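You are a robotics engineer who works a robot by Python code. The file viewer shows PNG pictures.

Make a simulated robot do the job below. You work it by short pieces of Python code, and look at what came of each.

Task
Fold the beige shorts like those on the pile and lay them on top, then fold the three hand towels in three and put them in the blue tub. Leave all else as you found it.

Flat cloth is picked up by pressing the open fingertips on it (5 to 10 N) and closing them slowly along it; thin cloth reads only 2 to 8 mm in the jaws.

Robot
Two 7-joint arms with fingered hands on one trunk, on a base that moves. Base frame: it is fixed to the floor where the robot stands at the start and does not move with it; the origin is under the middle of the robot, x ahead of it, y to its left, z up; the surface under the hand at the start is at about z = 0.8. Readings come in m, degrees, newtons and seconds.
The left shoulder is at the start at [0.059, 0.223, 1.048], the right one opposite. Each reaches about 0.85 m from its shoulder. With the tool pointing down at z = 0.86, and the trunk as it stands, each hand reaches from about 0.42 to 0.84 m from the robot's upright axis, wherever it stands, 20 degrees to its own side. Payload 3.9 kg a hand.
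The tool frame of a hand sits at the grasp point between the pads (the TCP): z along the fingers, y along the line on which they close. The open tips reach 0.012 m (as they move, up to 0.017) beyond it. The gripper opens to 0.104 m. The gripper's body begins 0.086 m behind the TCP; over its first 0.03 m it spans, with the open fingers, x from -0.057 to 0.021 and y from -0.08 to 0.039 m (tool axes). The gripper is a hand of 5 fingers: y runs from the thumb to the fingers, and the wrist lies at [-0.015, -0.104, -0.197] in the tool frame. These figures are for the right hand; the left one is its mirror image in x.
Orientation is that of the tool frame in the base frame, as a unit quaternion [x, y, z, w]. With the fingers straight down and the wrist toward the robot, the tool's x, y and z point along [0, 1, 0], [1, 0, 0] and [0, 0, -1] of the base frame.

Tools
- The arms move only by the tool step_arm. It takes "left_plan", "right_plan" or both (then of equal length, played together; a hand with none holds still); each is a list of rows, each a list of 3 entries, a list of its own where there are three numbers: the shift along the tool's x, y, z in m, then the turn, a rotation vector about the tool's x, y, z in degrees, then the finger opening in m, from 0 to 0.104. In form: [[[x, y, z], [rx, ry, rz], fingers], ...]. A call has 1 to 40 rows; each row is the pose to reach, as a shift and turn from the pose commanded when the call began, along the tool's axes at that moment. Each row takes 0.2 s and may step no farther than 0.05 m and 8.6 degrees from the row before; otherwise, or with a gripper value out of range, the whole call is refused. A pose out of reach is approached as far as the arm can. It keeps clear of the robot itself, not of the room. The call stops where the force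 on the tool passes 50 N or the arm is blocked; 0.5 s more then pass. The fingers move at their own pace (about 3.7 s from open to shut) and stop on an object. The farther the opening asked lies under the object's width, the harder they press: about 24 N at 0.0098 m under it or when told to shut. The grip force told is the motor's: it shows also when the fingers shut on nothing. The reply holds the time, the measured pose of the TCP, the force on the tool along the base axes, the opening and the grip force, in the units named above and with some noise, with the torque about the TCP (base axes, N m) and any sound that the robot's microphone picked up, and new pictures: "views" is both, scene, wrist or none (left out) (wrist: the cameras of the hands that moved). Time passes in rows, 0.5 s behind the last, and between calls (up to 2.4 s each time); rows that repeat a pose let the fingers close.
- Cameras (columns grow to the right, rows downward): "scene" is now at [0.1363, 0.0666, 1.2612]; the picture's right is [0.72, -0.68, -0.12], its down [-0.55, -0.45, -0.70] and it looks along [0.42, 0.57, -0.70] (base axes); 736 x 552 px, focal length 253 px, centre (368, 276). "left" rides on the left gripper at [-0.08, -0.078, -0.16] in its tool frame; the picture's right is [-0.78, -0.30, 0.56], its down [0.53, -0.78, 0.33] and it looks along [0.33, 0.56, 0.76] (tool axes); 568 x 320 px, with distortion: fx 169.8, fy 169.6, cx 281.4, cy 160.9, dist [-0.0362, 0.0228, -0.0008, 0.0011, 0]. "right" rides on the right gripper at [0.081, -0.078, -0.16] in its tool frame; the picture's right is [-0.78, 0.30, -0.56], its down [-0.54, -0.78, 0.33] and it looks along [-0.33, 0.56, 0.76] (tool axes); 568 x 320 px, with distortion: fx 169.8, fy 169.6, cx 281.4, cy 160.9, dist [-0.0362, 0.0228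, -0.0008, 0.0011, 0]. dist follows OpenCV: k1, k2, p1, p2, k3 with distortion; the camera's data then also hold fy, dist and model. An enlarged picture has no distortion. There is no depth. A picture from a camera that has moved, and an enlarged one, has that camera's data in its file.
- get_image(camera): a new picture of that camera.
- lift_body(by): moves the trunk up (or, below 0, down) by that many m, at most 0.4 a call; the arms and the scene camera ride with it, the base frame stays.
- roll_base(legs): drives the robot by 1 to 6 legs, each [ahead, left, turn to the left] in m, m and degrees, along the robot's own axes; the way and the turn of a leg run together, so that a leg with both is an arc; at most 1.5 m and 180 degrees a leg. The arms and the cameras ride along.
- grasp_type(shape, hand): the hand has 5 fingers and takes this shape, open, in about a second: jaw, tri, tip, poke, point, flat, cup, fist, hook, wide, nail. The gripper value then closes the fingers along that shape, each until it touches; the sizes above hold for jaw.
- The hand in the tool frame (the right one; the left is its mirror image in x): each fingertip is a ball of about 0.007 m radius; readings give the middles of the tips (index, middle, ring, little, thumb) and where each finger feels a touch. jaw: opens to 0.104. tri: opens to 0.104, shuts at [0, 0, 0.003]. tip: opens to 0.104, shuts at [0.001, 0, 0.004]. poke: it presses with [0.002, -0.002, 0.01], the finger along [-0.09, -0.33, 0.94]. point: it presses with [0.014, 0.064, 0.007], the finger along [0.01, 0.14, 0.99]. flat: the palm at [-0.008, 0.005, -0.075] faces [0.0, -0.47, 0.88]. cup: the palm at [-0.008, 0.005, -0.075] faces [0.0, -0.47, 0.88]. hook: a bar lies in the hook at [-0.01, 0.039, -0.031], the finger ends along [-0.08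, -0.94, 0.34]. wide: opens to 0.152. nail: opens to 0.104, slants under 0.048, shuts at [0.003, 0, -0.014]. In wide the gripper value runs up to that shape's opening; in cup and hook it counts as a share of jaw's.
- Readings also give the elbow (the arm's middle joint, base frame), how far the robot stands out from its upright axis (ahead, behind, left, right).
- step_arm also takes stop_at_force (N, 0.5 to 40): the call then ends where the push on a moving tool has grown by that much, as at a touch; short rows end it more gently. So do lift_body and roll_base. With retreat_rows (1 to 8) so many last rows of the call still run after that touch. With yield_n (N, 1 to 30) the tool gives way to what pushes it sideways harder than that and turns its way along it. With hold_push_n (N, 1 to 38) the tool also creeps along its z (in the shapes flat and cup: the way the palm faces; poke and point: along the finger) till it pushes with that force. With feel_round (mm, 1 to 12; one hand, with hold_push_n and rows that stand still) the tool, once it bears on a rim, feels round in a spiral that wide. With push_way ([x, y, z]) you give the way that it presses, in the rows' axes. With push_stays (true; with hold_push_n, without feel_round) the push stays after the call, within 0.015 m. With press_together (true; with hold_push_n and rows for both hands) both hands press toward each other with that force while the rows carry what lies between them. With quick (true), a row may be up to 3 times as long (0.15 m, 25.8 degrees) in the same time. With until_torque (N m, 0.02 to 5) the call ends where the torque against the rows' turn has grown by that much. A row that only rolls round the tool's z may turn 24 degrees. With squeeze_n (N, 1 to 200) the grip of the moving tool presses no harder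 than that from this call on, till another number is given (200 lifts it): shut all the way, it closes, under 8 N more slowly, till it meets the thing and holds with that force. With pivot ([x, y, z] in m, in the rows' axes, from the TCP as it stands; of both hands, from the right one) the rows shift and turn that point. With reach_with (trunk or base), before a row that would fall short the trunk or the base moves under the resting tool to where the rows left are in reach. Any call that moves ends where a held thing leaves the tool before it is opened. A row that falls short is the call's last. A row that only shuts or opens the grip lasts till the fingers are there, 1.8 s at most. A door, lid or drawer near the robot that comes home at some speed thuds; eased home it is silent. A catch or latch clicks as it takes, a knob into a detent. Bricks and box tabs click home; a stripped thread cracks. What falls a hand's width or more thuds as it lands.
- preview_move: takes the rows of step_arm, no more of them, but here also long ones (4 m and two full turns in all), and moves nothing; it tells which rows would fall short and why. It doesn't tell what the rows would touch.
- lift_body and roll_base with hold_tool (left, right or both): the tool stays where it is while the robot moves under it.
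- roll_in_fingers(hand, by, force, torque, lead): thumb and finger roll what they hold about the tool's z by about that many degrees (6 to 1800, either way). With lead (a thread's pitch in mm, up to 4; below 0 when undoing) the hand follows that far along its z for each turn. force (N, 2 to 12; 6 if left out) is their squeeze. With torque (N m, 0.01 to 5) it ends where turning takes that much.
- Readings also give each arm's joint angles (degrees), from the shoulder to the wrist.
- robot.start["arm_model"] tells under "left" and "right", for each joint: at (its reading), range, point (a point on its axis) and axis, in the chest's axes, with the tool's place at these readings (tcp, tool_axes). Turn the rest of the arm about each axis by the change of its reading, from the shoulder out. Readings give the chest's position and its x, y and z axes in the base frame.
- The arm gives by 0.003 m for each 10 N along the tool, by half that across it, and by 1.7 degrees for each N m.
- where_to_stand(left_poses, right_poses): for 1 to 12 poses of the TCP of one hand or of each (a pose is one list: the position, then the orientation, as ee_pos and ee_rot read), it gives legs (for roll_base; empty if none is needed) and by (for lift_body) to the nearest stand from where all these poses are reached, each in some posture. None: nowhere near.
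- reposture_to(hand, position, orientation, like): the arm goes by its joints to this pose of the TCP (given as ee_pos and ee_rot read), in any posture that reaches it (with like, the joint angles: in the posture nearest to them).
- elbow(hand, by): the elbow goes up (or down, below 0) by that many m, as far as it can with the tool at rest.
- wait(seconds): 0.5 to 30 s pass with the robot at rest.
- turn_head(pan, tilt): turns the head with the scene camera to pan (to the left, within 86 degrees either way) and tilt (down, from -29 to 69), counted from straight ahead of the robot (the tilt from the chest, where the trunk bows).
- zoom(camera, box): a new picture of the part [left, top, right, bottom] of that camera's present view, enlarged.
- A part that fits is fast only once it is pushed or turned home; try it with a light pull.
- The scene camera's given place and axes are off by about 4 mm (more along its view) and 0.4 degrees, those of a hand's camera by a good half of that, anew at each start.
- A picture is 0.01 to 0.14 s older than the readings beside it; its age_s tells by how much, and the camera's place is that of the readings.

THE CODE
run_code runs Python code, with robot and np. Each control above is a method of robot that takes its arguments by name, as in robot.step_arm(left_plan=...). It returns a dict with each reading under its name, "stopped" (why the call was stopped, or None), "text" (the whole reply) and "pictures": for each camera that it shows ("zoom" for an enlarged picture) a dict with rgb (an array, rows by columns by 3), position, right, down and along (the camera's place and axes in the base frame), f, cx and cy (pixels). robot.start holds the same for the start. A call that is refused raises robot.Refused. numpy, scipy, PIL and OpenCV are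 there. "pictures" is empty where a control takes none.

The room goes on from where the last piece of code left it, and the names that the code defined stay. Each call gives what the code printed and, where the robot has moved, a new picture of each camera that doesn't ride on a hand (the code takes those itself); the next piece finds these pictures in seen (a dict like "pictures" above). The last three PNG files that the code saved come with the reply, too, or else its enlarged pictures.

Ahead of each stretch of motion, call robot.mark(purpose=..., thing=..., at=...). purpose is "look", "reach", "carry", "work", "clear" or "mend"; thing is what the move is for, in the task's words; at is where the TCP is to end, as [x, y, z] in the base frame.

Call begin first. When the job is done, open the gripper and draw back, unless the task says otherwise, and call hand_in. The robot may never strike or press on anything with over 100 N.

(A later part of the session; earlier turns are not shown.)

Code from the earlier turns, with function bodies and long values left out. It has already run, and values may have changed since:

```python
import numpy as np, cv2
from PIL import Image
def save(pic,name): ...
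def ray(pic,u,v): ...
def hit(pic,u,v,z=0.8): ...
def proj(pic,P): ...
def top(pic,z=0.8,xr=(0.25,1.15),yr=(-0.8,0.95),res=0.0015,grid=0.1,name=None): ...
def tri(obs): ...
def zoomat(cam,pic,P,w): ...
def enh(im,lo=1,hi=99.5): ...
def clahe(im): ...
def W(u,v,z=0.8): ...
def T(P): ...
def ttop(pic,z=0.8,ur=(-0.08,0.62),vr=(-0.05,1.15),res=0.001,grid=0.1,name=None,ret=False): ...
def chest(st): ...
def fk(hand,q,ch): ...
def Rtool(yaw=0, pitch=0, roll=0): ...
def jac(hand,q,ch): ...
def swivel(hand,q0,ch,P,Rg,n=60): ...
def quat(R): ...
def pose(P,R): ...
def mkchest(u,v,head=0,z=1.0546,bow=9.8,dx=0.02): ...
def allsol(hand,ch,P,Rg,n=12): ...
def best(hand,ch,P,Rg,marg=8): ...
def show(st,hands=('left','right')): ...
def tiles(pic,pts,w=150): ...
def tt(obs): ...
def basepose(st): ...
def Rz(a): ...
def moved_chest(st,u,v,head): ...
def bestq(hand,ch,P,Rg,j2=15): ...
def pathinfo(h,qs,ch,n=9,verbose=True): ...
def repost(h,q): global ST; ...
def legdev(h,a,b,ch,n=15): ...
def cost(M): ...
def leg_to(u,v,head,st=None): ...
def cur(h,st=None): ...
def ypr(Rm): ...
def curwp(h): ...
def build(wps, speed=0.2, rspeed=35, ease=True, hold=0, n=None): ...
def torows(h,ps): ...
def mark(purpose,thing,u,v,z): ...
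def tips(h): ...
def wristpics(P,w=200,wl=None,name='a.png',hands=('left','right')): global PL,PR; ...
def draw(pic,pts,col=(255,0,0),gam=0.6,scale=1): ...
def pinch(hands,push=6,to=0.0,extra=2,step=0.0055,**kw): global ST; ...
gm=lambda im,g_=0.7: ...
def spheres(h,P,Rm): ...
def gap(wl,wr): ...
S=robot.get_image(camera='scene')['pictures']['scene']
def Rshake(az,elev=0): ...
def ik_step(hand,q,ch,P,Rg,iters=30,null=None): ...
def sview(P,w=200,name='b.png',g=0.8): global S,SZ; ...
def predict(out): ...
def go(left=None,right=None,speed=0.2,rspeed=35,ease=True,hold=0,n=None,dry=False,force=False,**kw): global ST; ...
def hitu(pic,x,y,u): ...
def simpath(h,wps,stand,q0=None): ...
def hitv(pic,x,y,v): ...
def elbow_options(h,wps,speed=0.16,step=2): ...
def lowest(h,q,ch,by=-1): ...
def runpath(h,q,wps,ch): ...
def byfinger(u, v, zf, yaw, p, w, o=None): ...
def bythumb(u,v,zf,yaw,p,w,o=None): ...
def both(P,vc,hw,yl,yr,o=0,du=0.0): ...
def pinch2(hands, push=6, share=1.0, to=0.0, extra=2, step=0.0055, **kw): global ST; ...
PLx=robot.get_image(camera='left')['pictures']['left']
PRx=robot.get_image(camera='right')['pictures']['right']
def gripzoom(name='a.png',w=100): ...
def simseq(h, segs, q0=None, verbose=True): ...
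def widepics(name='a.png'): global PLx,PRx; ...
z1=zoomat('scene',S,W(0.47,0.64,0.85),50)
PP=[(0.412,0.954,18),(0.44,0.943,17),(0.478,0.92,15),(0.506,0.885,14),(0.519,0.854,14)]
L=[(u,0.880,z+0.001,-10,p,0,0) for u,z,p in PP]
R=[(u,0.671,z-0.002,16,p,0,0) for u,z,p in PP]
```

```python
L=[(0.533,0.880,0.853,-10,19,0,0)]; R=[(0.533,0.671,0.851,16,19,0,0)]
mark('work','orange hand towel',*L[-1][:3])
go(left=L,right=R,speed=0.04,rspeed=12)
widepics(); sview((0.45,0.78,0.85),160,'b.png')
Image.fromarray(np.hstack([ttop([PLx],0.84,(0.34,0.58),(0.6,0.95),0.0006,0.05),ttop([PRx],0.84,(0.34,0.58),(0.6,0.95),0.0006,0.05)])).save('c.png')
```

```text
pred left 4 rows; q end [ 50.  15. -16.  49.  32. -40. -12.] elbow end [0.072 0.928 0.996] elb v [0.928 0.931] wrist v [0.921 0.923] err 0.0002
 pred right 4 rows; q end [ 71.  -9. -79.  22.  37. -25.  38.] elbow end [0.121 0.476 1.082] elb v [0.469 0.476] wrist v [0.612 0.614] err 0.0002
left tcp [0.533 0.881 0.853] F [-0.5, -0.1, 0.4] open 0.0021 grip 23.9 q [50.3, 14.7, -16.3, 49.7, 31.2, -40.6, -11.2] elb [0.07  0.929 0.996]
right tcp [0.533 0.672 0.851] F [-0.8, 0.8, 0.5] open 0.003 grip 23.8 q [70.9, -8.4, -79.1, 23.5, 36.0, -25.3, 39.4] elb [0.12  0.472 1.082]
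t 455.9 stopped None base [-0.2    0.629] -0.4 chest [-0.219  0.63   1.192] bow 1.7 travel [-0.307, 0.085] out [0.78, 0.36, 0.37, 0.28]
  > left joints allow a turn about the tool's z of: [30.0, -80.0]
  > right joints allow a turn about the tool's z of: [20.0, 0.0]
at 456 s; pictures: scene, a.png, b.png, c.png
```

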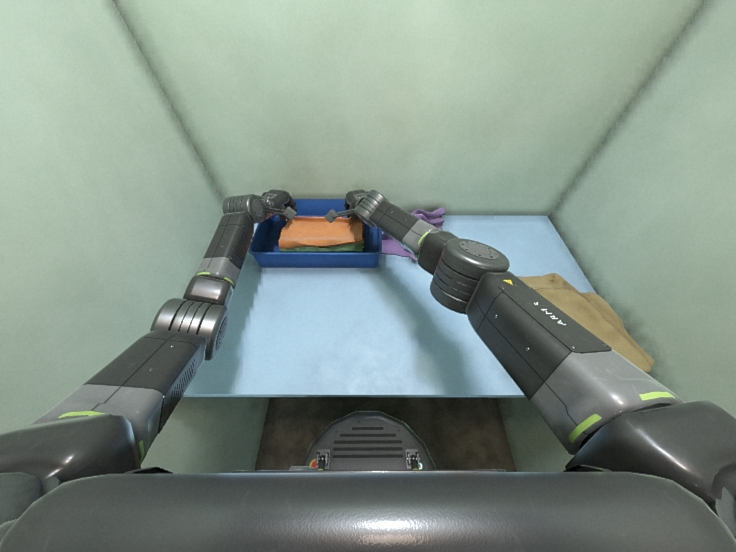

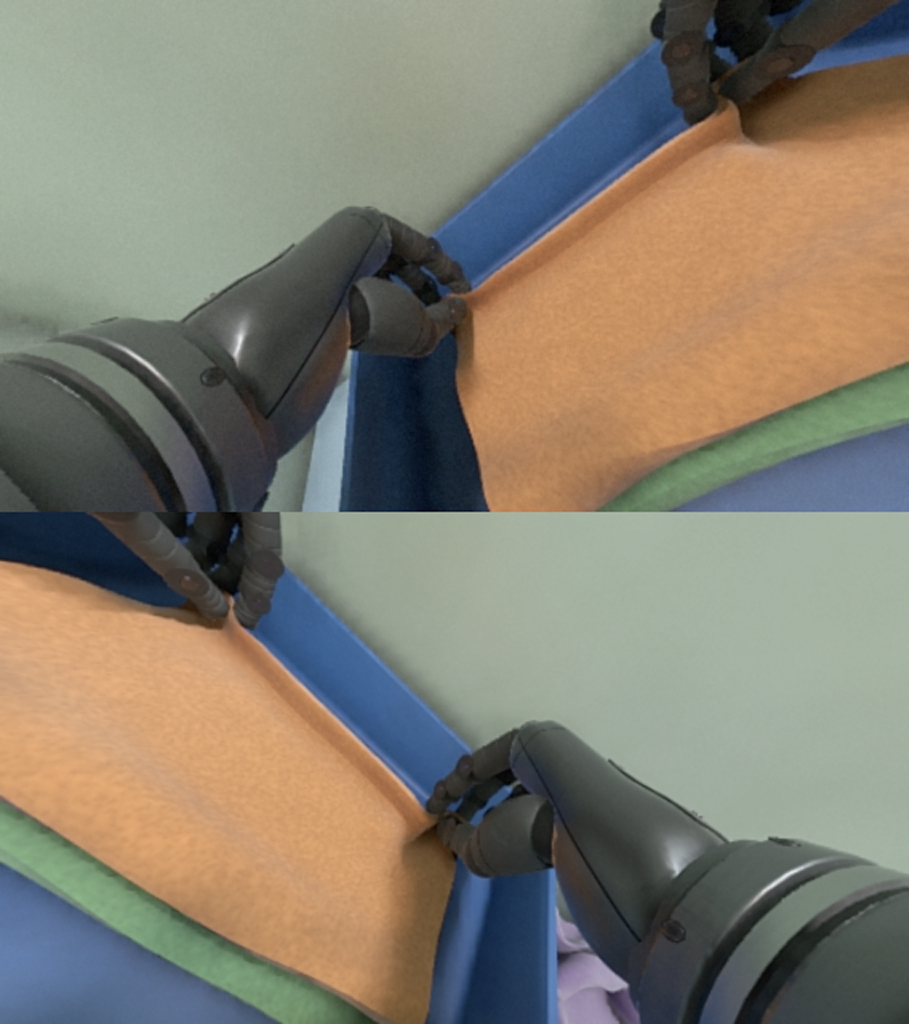

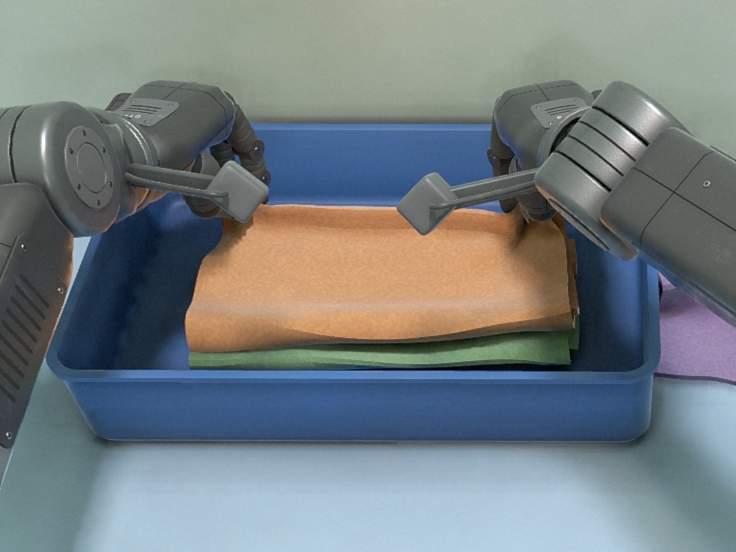

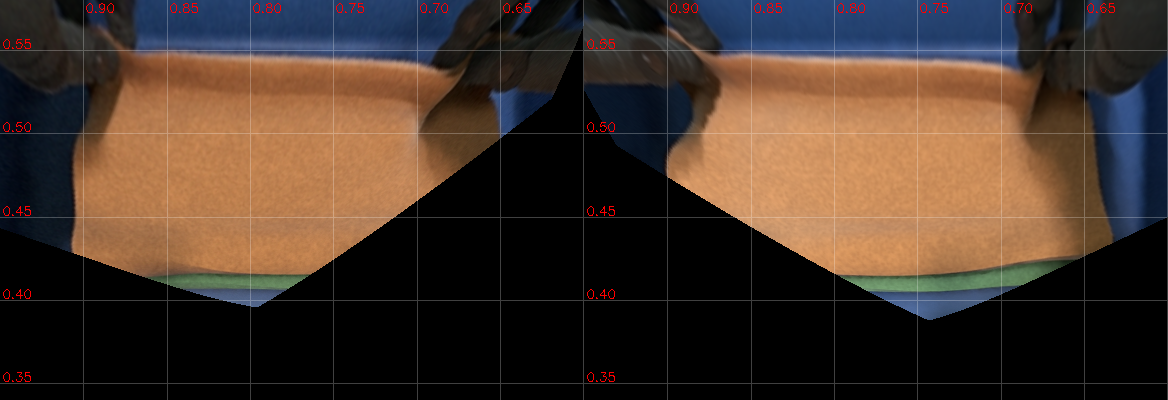

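```python
mark('clear','orange hand towel',0.51,0.88,0.93)
PP=[(0.533,0.855,19,0.018),(0.531,0.86,19,0.042),(0.526,0.893,19,0.042),(0.505,0.935,18,0.042)]
L=[(u,0.880,z,-10,p,0,o) for u,z,p,o in PP]; R=[(u,0.671,z,16,p,0,o) for u,z,p,o in PP]
go(left=L,right=R,speed=0.12)
widepics(); sview((0.45,0.78,0.85),160,'b.png')
Image.fromarray(np.hstack([ttop([PLx],0.84,(0.34,0.58),(0.6,0.95),0.0006,0.05),ttop([PRx],0.84,(0.34,0.58),(0.6,0.95),0.0006,0.05)])).save('c.png')
```

```text
pred left 13 rows; q end [ 49.  19. -15.  68.  28. -57.  -3.] elbow end [0.063 0.95  0.995] elb v [0.928 0.95 ] wrist v [0.923 0.924] err 0.0001
 pred right 13 rows; q end [ 76.   4. -78.  53.  33. -44.  48.] elbow end [0.136 0.403 1.104] elb v [0.403 0.476] wrist v [0.612 0.613] err 0.0002
left tcp [0.504 0.88  0.935] F [0.0, 0.7, 0.6] open 0.0405 grip 0.0 q [48.6, 18.5, -15.3, 69.4, 27.7, -57.0, -2.6] elb [0.061 0.951 0.994]
right tcp [0.505 0.67  0.935] F [-0.4, 0.0, -0.4] open 0.0417 grip 0.0 q [76.9, 4.6, -81.2, 53.5, 35.0, -43.6, 50.0] elb [0.136 0.398 1.112]
t 460.2 stopped None base [-0.2    0.629] -0.4 chest [-0.219  0.63   1.193] bow 1.7 travel [-0.307, 0.085] out [0.76, 0.36, 0.39, 0.3]
  > left joints allow a turn about the tool's z of: [60.0, -100.0]
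  > right joints allow a turn about the tool's z of: [60.0, -20.0]
at 460 s; pictures: scene, a.png, b.png, c.png
```

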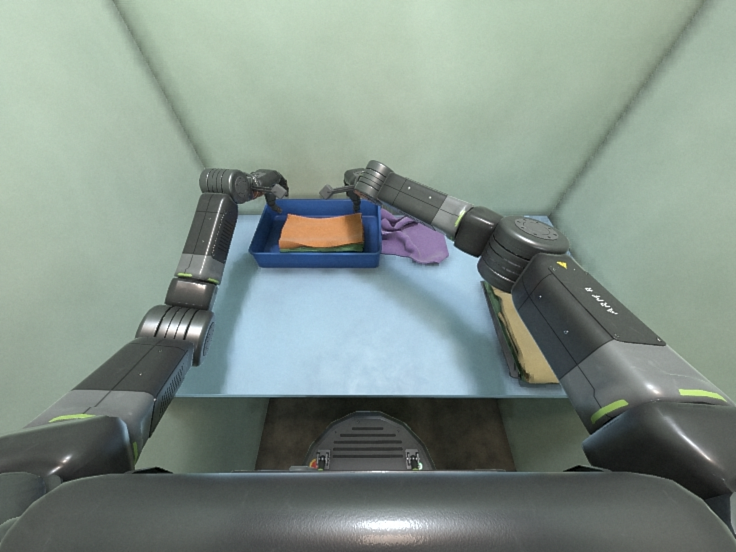

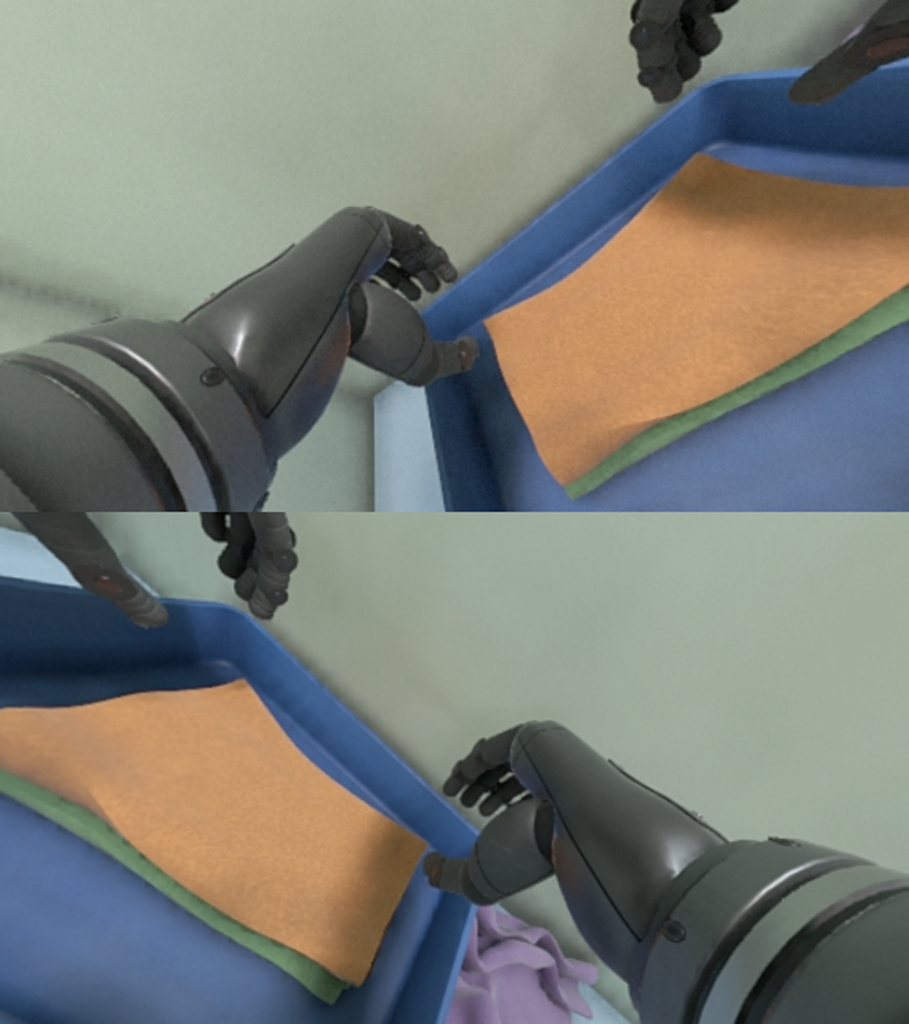

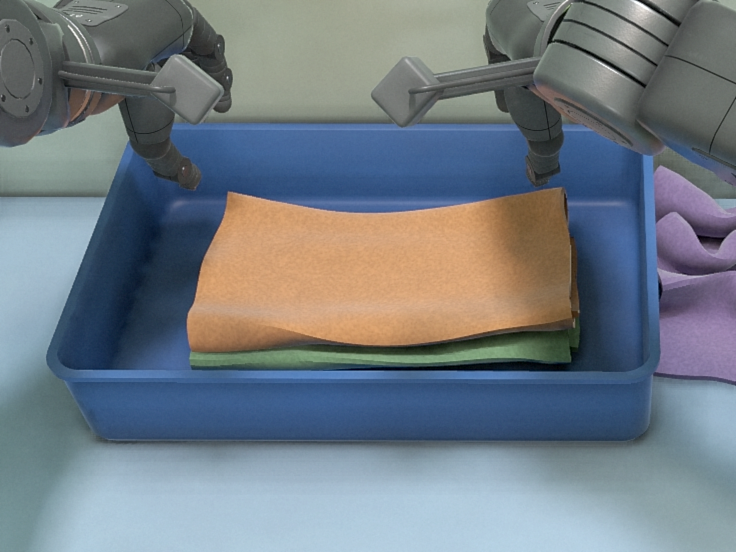

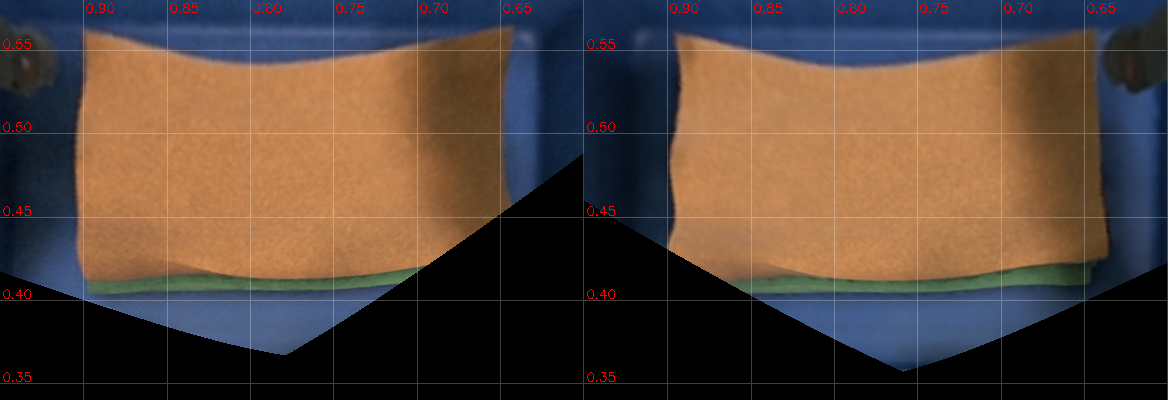

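```python
zp=zoomat('scene',S,W(0.46,0.48,0.81),100); Image.fromarray(gm(cv2.resize(zp['rgb'],None,fx=1.4,fy=1.4,interpolation=cv2.INTER_CUBIC),0.8)).save('a.png')
ttop([zp],0.806,(0.33,0.62),(0.33,0.63),0.0004,0.05,'b.png');
zr=zoomat('right',PRx,W(0.48,0.50,0.81),200); Image.fromarray(gm(cv2.resize(zr['rgb'],None,fx=1.5,fy=1.5,interpolation=cv2.INTER_CUBIC),0.7)).save('c.png')
```

```text
at 460 s; pictures: a.png, b.png, c.png
```

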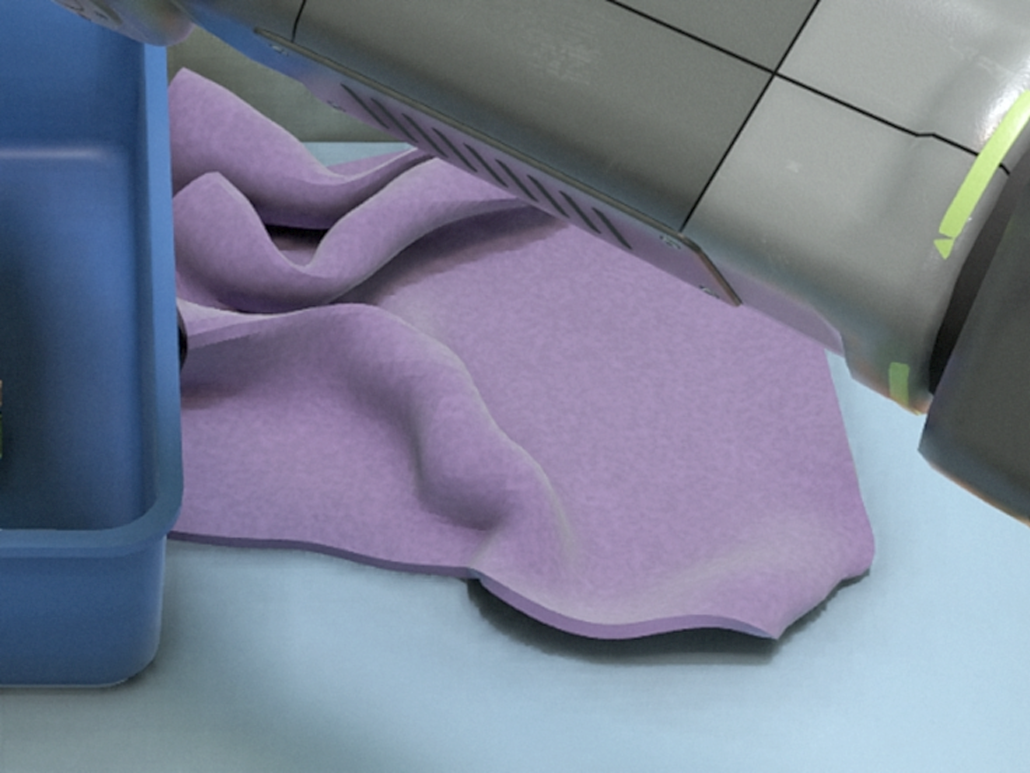

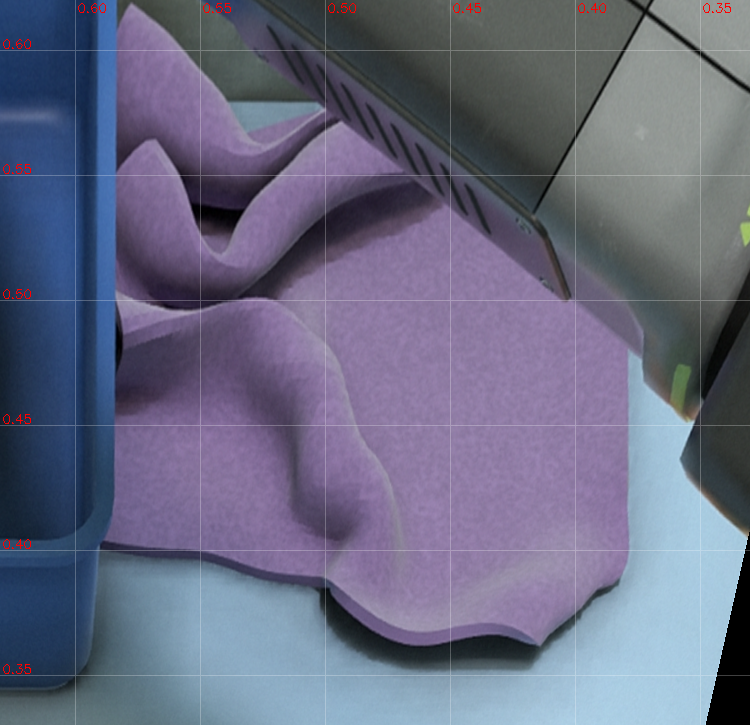

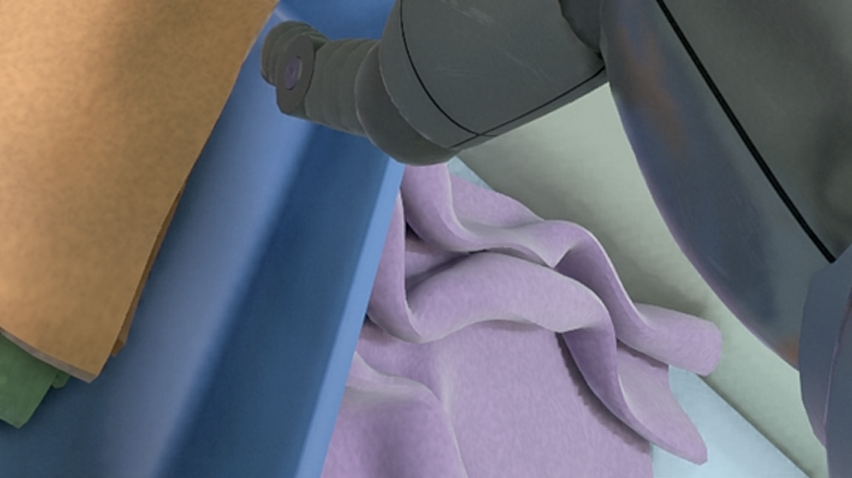

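```python
wl=(0.413,0.537,0.815,-25,3,0,0.036); wr=(0.383,0.402,0.817,40,3,0,0.036)
print(gap(wl,wr),gap((0.413,0.537,0.815,-30,3,0,0),(0.383,0.402,0.817,45,3,0,0)))
s1=(-0.20,0.629,-0.4,0); s0=(-0.32,0.62,0,0)
simseq('left',[(s1,(0.44,0.66,0.94,-20,8,0)),(s1,(0.41,0.54,0.88,-25,3,0)),(s1,wl),(s1,(0.38,0.56,0.98,-25,20,0)),(s1,(0.42,0.66,1.16,-25,42,0)),(s0,(0.32,0.76,1.17,-22,45,0)),(s0,(0.04,0.76,0.85,-18,15,0))])
simseq('right',[(s1,(0.42,0.48,0.94,30,8,0)),(s1,(0.38,0.40,0.88,40,3,0)),(s1,wr),(s1,(0.37,0.39,0.98,32,20,0)),(s1,(0.42,0.48,1.16,25,42,0)),(s0,(0.32,0.58,1.17,22,45,0)),(s0,(0.04,0.58,0.85,22,15,0))]);
```

```text
0.033 0.053
  l [  0.44   0.66   0.94 -20.     8.     0.  ] q [ 51.   2. -28.  75.  17. -74.   9.] elb [0.081 0.85  0.992] v [0.85 0.94] err 0.0
  l [  0.41   0.54   0.88 -25.     3.     0.  ] q [ 52. -11. -35.  61.  12. -68.  13.] elb [0.075 0.776 0.999] v [0.78 0.84] err 0.0
  l [  0.41   0.54   0.82 -25.     3.     0.  ] q [ 49. -12. -36.  51.  11. -58.  13.] elb [0.066 0.771 0.99 ] v [0.77 0.78] err 0.0
  l [  0.38   0.56   0.98 -25.    20.     0.  ] q [ 44.  -4. -34.  92.   8. -73.  17.] elb [0.052 0.816 0.962] v [0.78 0.82] err 0.0
  l [  0.42   0.66   1.16 -25.    42.     0.  ] q [ 52.   6. -21. 102.  20. -67.  10.] elb [0.085 0.876 1.   ] v [0.82 0.88] err 0.0
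  l [  0.32   0.76   1.17 -22.    45.     0.  ] q [ 51.  16. -13. 101.  31. -62.   3.] elb [-0.049  0.929  1.001] v [0.88 0.93] err 0.0
  l [  0.04   0.76   0.85 -18.    15.     0.  ] q [ -9.  23. -18. 137.   8. -67.  14.] elb [-0.337  0.965  0.89 ] v [0.94 0.97] err 0.0
  r [ 0.42  0.48  0.94 30.    8.    0.  ] q [ 78.  39. -82.  83.  67. -45.  18.] elb [0.079 0.211 1.133] v [0.21 0.37] err 0.0
  r [ 0.38  0.4   0.88 40.    3.    0.  ] q [ 72.  49. -82.  81.  86. -42. -11.] elb [0.039 0.171 1.118] v [0.17 0.21] err 0.0
  r [ 0.38  0.4   0.82 40.    3.    0.  ] q [ 67.  45. -83.  75.  86. -36. -16.] elb [0.044 0.187 1.09 ] v [0.17 0.19] err 0.0
  r [ 0.37  0.39  0.98 32.   20.    0.  ] q [ 73.  62. -76. 100.  73. -32.   9.] elb [-0.016  0.124  1.141] v [0.12 0.18] err 0.0
  r [ 0.42  0.48  1.16 25.   42.    0.  ] q [ 78.  50. -63. 104.  41. -39.  42.] elb [0.04  0.165 1.146] v [0.13 0.17] err 0.0
  r [ 0.32  0.58  1.17 22.   45.    0.  ] q [ 77.  31. -62. 100.  22. -50.  53.] elb [-0.016  0.241  1.128] v [0.17 0.24] err 0.0
  r [ 0.04  0.58  0.85 22.   15.    0.  ] q [ 43.  39. -82. 132.  -2. -76.  70.] elb [-0.118  0.208  0.992] v [0.21 0.23] err 0.0
at 460 s; pictures: none, as the robot has not moved
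```

```python
L=[(0.45,0.70,0.945,-18,10,0,0.04),(0.412,0.56,0.915,-24,4,0,0.038),(0.41,0.535,0.88,-25,3,0,0.036)]
R=[(0.44,0.51,0.945,26,10,0,0.04),(0.385,0.405,0.91,39,4,0,0.038),(0.381,0.40,0.88,42,3,0,0.036)]
print([gap(a,b) for a,b in zip(L,R)])
mark('reach','purple hand towel',0.41,0.535,0.815)
go(left=L,right=R,speed=0.22)
PL7=robot.get_image(camera='left')['pictures']['left']; PR7=robot.get_image(camera='right')['pictures']['right']
ZL=zoomat('left',PL7,W(0.41,0.53,0.81),170); ZR=zoomat('right',PR7,W(0.385,0.41,0.81),170)
ZL2=zoomat('left',PL7,W(0.385,0.41,0.81),130); ZR2=zoomat('right',PR7,W(0.41,0.55,0.81),130)
Image.fromarray(gm(np.vstack([np.hstack([ZL['rgb'],ZR['rgb']]),np.hstack([ZR2['rgb'],ZL2['rgb']])]),0.7)).save('a.png')
sview((0.42,0.48,0.83),130,'b.png')
Image.fromarray(gm(np.hstack([ttop([PL7],0.808,(0.32,0.5),(0.35,0.62),0.0005,0.05),ttop([PR7],0.808,(0.32,0.5),(0.35,0.62),0.0005,0.05)]),0.7)).save('c.png')
```

```text
[np.float64(0.053), np.float64(0.05), np.float64(0.037)]
 pred left 11 rows; q end [ 52. -12. -35.  60.  12. -68.  14.] elbow end [0.076 0.774 1.002] elb v [0.774 0.944] wrist v [0.597 0.905] err 0.0003
 pred right 11 rows; q end [ 72.  48. -81.  80.  88. -43. -15.] elbow end [0.04  0.173 1.116] elb v [0.17  0.377] wrist v [0.312 0.591] err 0.0003
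left tcp [0.41  0.534 0.881] F [-0.4, 0.6, 0.8] open 0.0357 grip 0.1 q [61.4, -2.6, -57.8, 60.2, 29.0, -63.3, 28.3] elb [0.106 0.82  1.037]
right tcp [0.382 0.4   0.88 ] F [-0.1, 0.1, 0.0] open 0.0378 grip 0.1 q [72.2, 47.8, -80.4, 79.4, 88.1, -44.0, -15.7] elb [0.039 0.176 1.117]
t 463.7 stopped None base [-0.2    0.629] -0.4 chest [-0.219  0.627  1.192] bow 1.7 travel [-0.307, 0.085] out [0.68, 0.36, 0.28, 0.52]
  > left joints allow a turn about the tool's z of: [50.0, -50.0]
  > right joints allow a turn about the tool's z of: [170.0, -70.0]
at 464 s; pictures: scene, a.png, b.png, c.png
```

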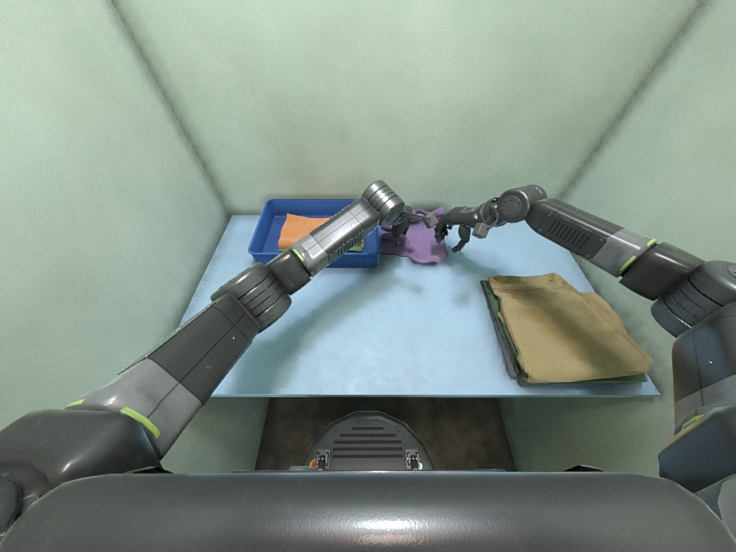

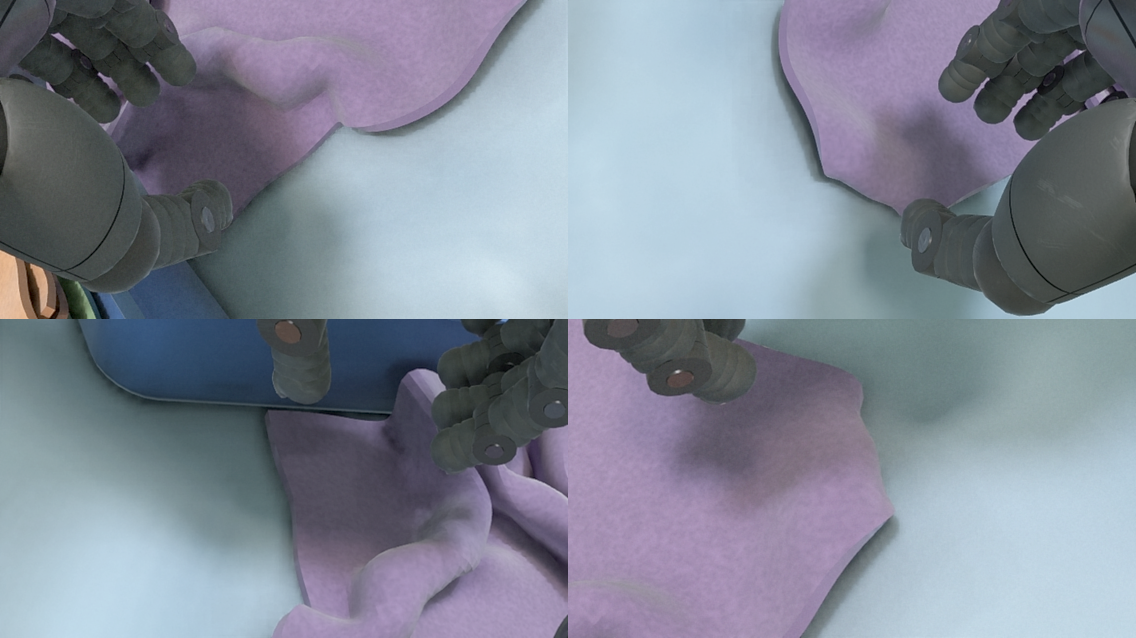

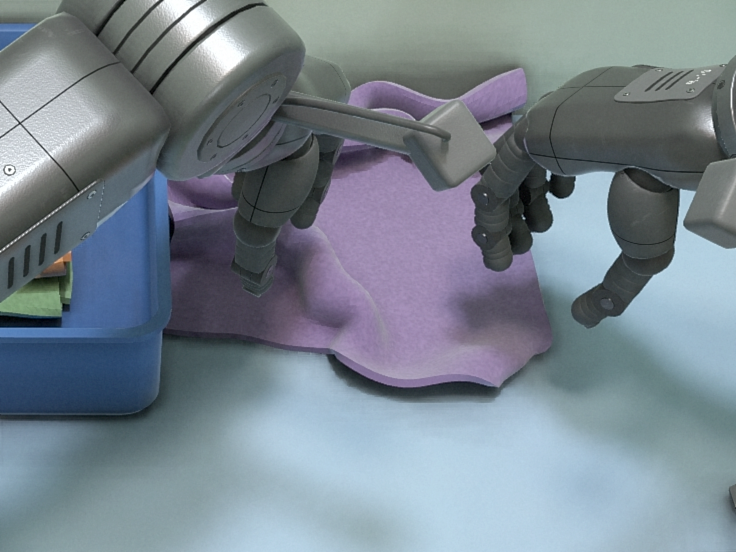

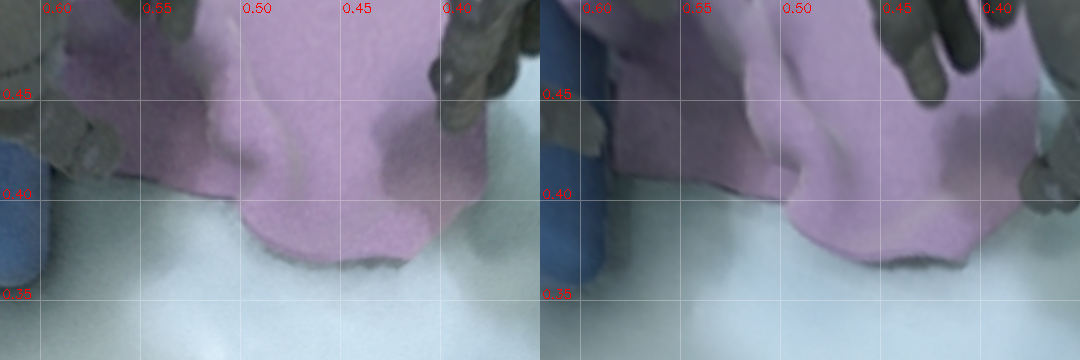

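```python
wl=(0.4225,0.540,0.807,-25,4,0,0.036); wr=(0.396,0.405,0.808,42,5,0,0.036)
print(gap(wl,wr))
go(left=[wl[:2]+(0.832,)+wl[3:]],right=[wr[:2]+(0.833,)+wr[3:]],speed=0.1)
go(left=[wl],right=[wr],speed=0.03,ease=False,stop_at_force=4)
print(tips('left'),tips('right'))
gripzoom(w=130)
```

```text
0.042
 pred left 5 rows; q end [ 59.  -4. -59.  52.  28. -54.  26.] elbow end [0.1   0.81  1.025] elb v [0.81  0.817] wrist v [0.597 0.604] err 0.0002
 pred right 5 rows; q end [ 67.  44. -80.  72.  90. -38. -22.] elbow end [0.048 0.189 1.089] elb v [0.175 0.189] wrist v [0.312 0.313] err 0.0002
left tcp [0.423 0.54  0.832] F [-0.4, 0.4, 1.0] open 0.0357 grip 0.0 q [65.4, -1.3, -72.6, 51.7, 38.0, -50.7, 32.6] elb [0.115 0.825 1.051]
right tcp [0.396 0.405 0.833] F [-0.1, 0.0, -0.2] open 0.0378 grip 0.1 q [66.8, 44.1, -79.6, 72.5, 90.5, -37.5, -22.7] elb [0.045 0.191 1.09 ]
t 465.2 stopped None base [-0.2    0.629] -0.4 chest [-0.219  0.627  1.191] bow 1.7 travel [-0.307, 0.085] out [0.69, 0.36, 0.28, 0.51]
  > left joints allow a turn about the tool's z of: [40.0, -50.0]
  > right joints allow a turn about the tool's z of: [0.0, -60.0]
 pred left 5 rows; q end [ 63.  -2. -73.  49.  37. -47.  33.] elbow end [0.111 0.816 1.041] elb v [0.816 0.821] wrist v [0.603 0.604] err 0.0001
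 pred right 5 rows; q end [ 65.  42. -80.  70.  91. -36. -25.] elbow end [0.049 0.195 1.076] elb v [0.19  0.195] wrist v [0.312 0.313] err 0.0
left tcp [0.423 0.54  0.814] F [-0.3, 0.6, 2.3] open 0.0378 grip 0.1 q [66.4, -1.4, -79.2, 49.4, 40.8, -45.7, 35.8] elb [0.116 0.823 1.056]
right tcp [0.397 0.404 0.814] F [-0.3, 0.4, -0.2] open 0.0378 grip 0.0 q [65.0, 42.9, -79.6, 70.1, 90.8, -36.0, -24.5] elb [0.045 0.197 1.082]
t 466.9 stopped stopped in row 5 (left hand): the force on the tool changed by as much as was asked; the commanded pose now lies on the row's line, as far along as the tool got base [-0.2    0.629] -0.4 chest [-0.219  0.627  1.192] bow 1.7 travel [-0.307, 0.085] out [0.69, 0.36, 0.28, 0.5]
  > left joints allow a turn about the tool's z of: [30.0, -50.0]
  > right joints allow a turn about the tool's z of: [0.0, -50.0]
  > stopped in row 5 (left hand): the force on the tool changed by as much as was asked; the commanded pose now lies on the row's line, as far along as the tool got
[[0.443 0.524 0.812]
 [0.45  0.539 0.811]
 [0.458 0.553 0.816]
 [0.465 0.566 0.828]
 [0.4   0.55  0.809]] [[0.41  0.426 0.813]
 [0.423 0.413 0.813]
 [0.435 0.401 0.816]
 [0.446 0.39  0.829]
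 [0.378 0.388 0.809]]
at 467 s; pictures: scene, a.png
```

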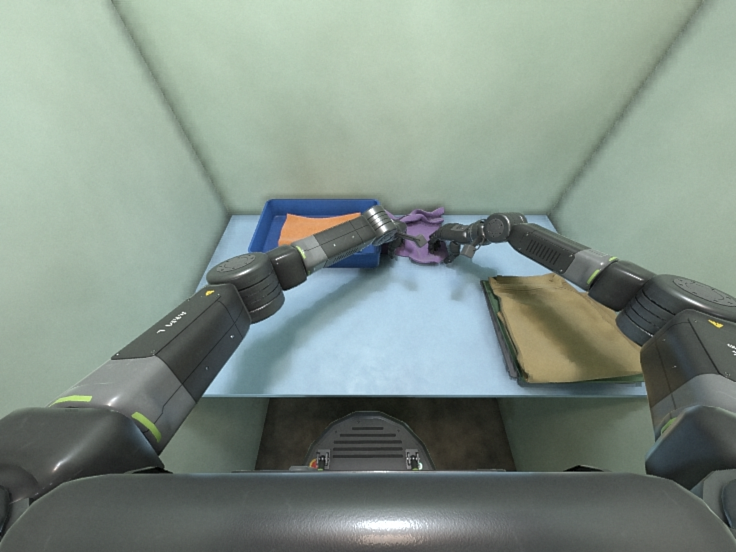

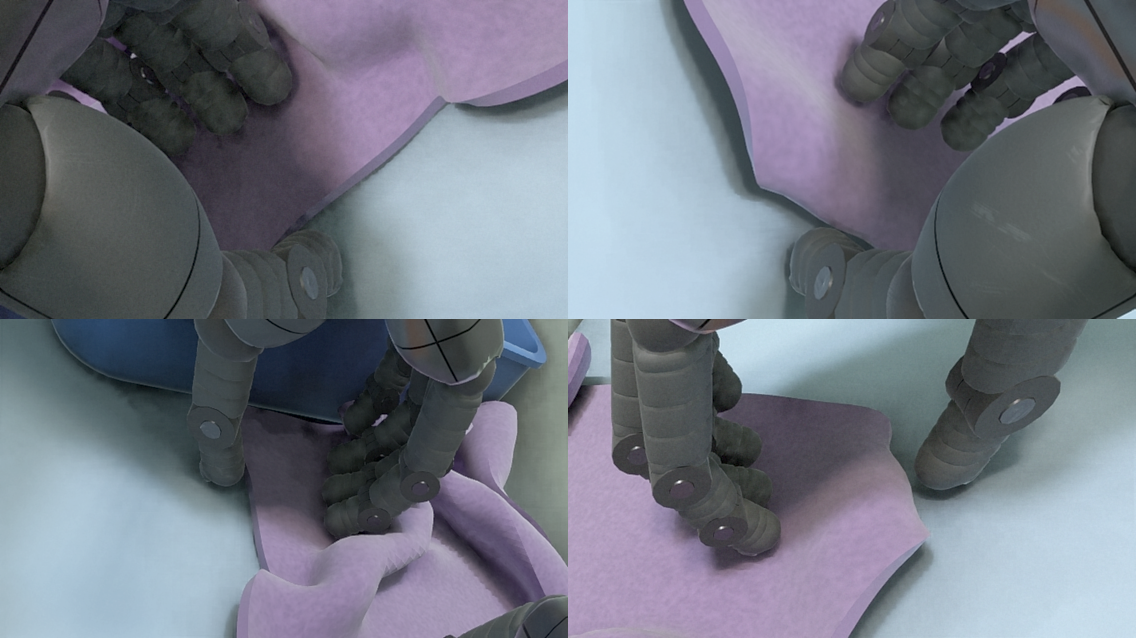

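```python
pinch2(('left','right'),push=6,share=0.3)
print(tips('left'),tips('right'))
gripzoom(w=130)
```

```text
left tcp [0.419 0.541 0.815] F [1.0, 1.1, 7.7] open 0.0096 grip 23.7 q [66.0, -0.6, -79.1, 51.1, 39.3, -46.3, 37.5] elb [0.115 0.828 1.054]
right tcp [0.394 0.402 0.811] F [1.1, 0.9, 7.4] open 0.0087 grip 23.3 q [64.1, 43.3, -79.1, 70.4, 91.0, -35.2, -25.2] elb [0.042 0.194 1.079]
t 470.2 stopped None base [-0.2    0.629] -0.4 chest [-0.221  0.627  1.192] bow 1.6 travel [-0.307, 0.085] out [0.67, 0.36, 0.28, 0.5]
  > left joints allow a turn about the tool's z of: [40.0, -50.0]
  > right joints allow a turn about the tool's z of: [0.0, -50.0]
[[0.43  0.53  0.812]
 [0.436 0.547 0.813]
 [0.439 0.562 0.816]
 [0.446 0.575 0.827]
 [0.417 0.541 0.815]] [[0.397 0.416 0.809]
 [0.411 0.403 0.809]
 [0.418 0.385 0.812]
 [0.427 0.375 0.824]
 [0.389 0.4   0.811]]
at 470 s; pictures: scene, a.png
```

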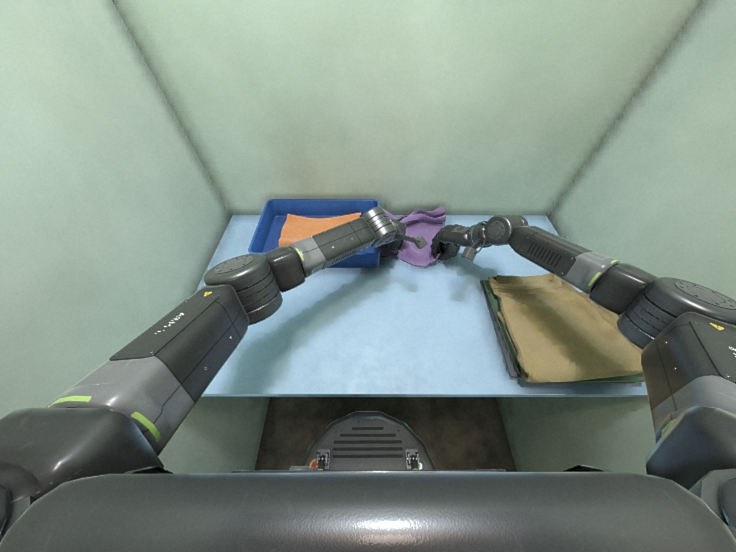

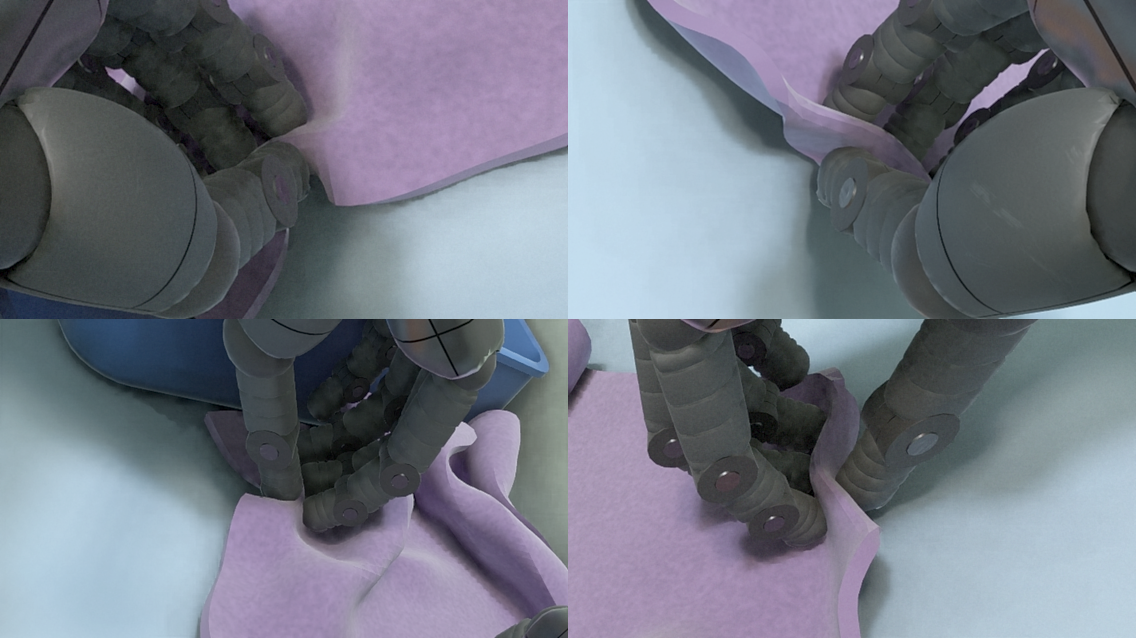

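```python
L=[(0.412,0.538,0.85,-25,7,0,0),(0.385,0.545,0.93,-25,16,0,0)]
R=[(0.39,0.394,0.848,40,8,0,0),(0.38,0.39,0.93,33,16,0,0)]
print([gap(a,b) for a,b in zip(L,R)])
mark('carry','purple hand towel',*L[-1][:3])
go(left=L,right=R,speed=0.11)
gripzoom(w=170); sview((0.42,0.47,0.88),170,'b.png');
```

```text
[np.float64(0.053), np.float64(0.065)]
 pred left 8 rows; q end [ 69.  12. -76.  83.  27. -58.  53.] elbow end [0.12  0.897 1.071] elb v [0.83  0.897] wrist v [0.605 0.624] err 0.0001
 pred right 8 rows; q end [ 70.  57. -77.  93.  75. -32.   3.] elbow end [0.    0.138 1.122] elb v [0.138 0.187] wrist v [0.293 0.306] err 0.0001
left tcp [0.385 0.546 0.927] F [-0.3, 0.6, 0.6] open 0.0057 grip 24.0 q [68.6, 11.7, -76.3, 83.4, 27.1, -58.6, 52.8] elb [0.12  0.898 1.069]
right tcp [0.38  0.39  0.926] F [0.0, 0.0, -0.3] open 0.006 grip 23.5 q [69.5, 57.1, -77.3, 92.6, 75.6, -32.1, 2.9] elb [-0.001  0.141  1.123]
t 472.4 stopped None base [-0.2    0.629] -0.4 chest [-0.22   0.627  1.192] bow 1.7 travel [-0.307, 0.085] out [0.63, 0.36, 0.34, 0.56]
  > left joints allow a turn about the tool's z of: [100.0, -90.0]
  > right joints allow a turn about the tool's z of: [0.0, 0.0]
at 472 s; pictures: scene, a.png, b.png
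```

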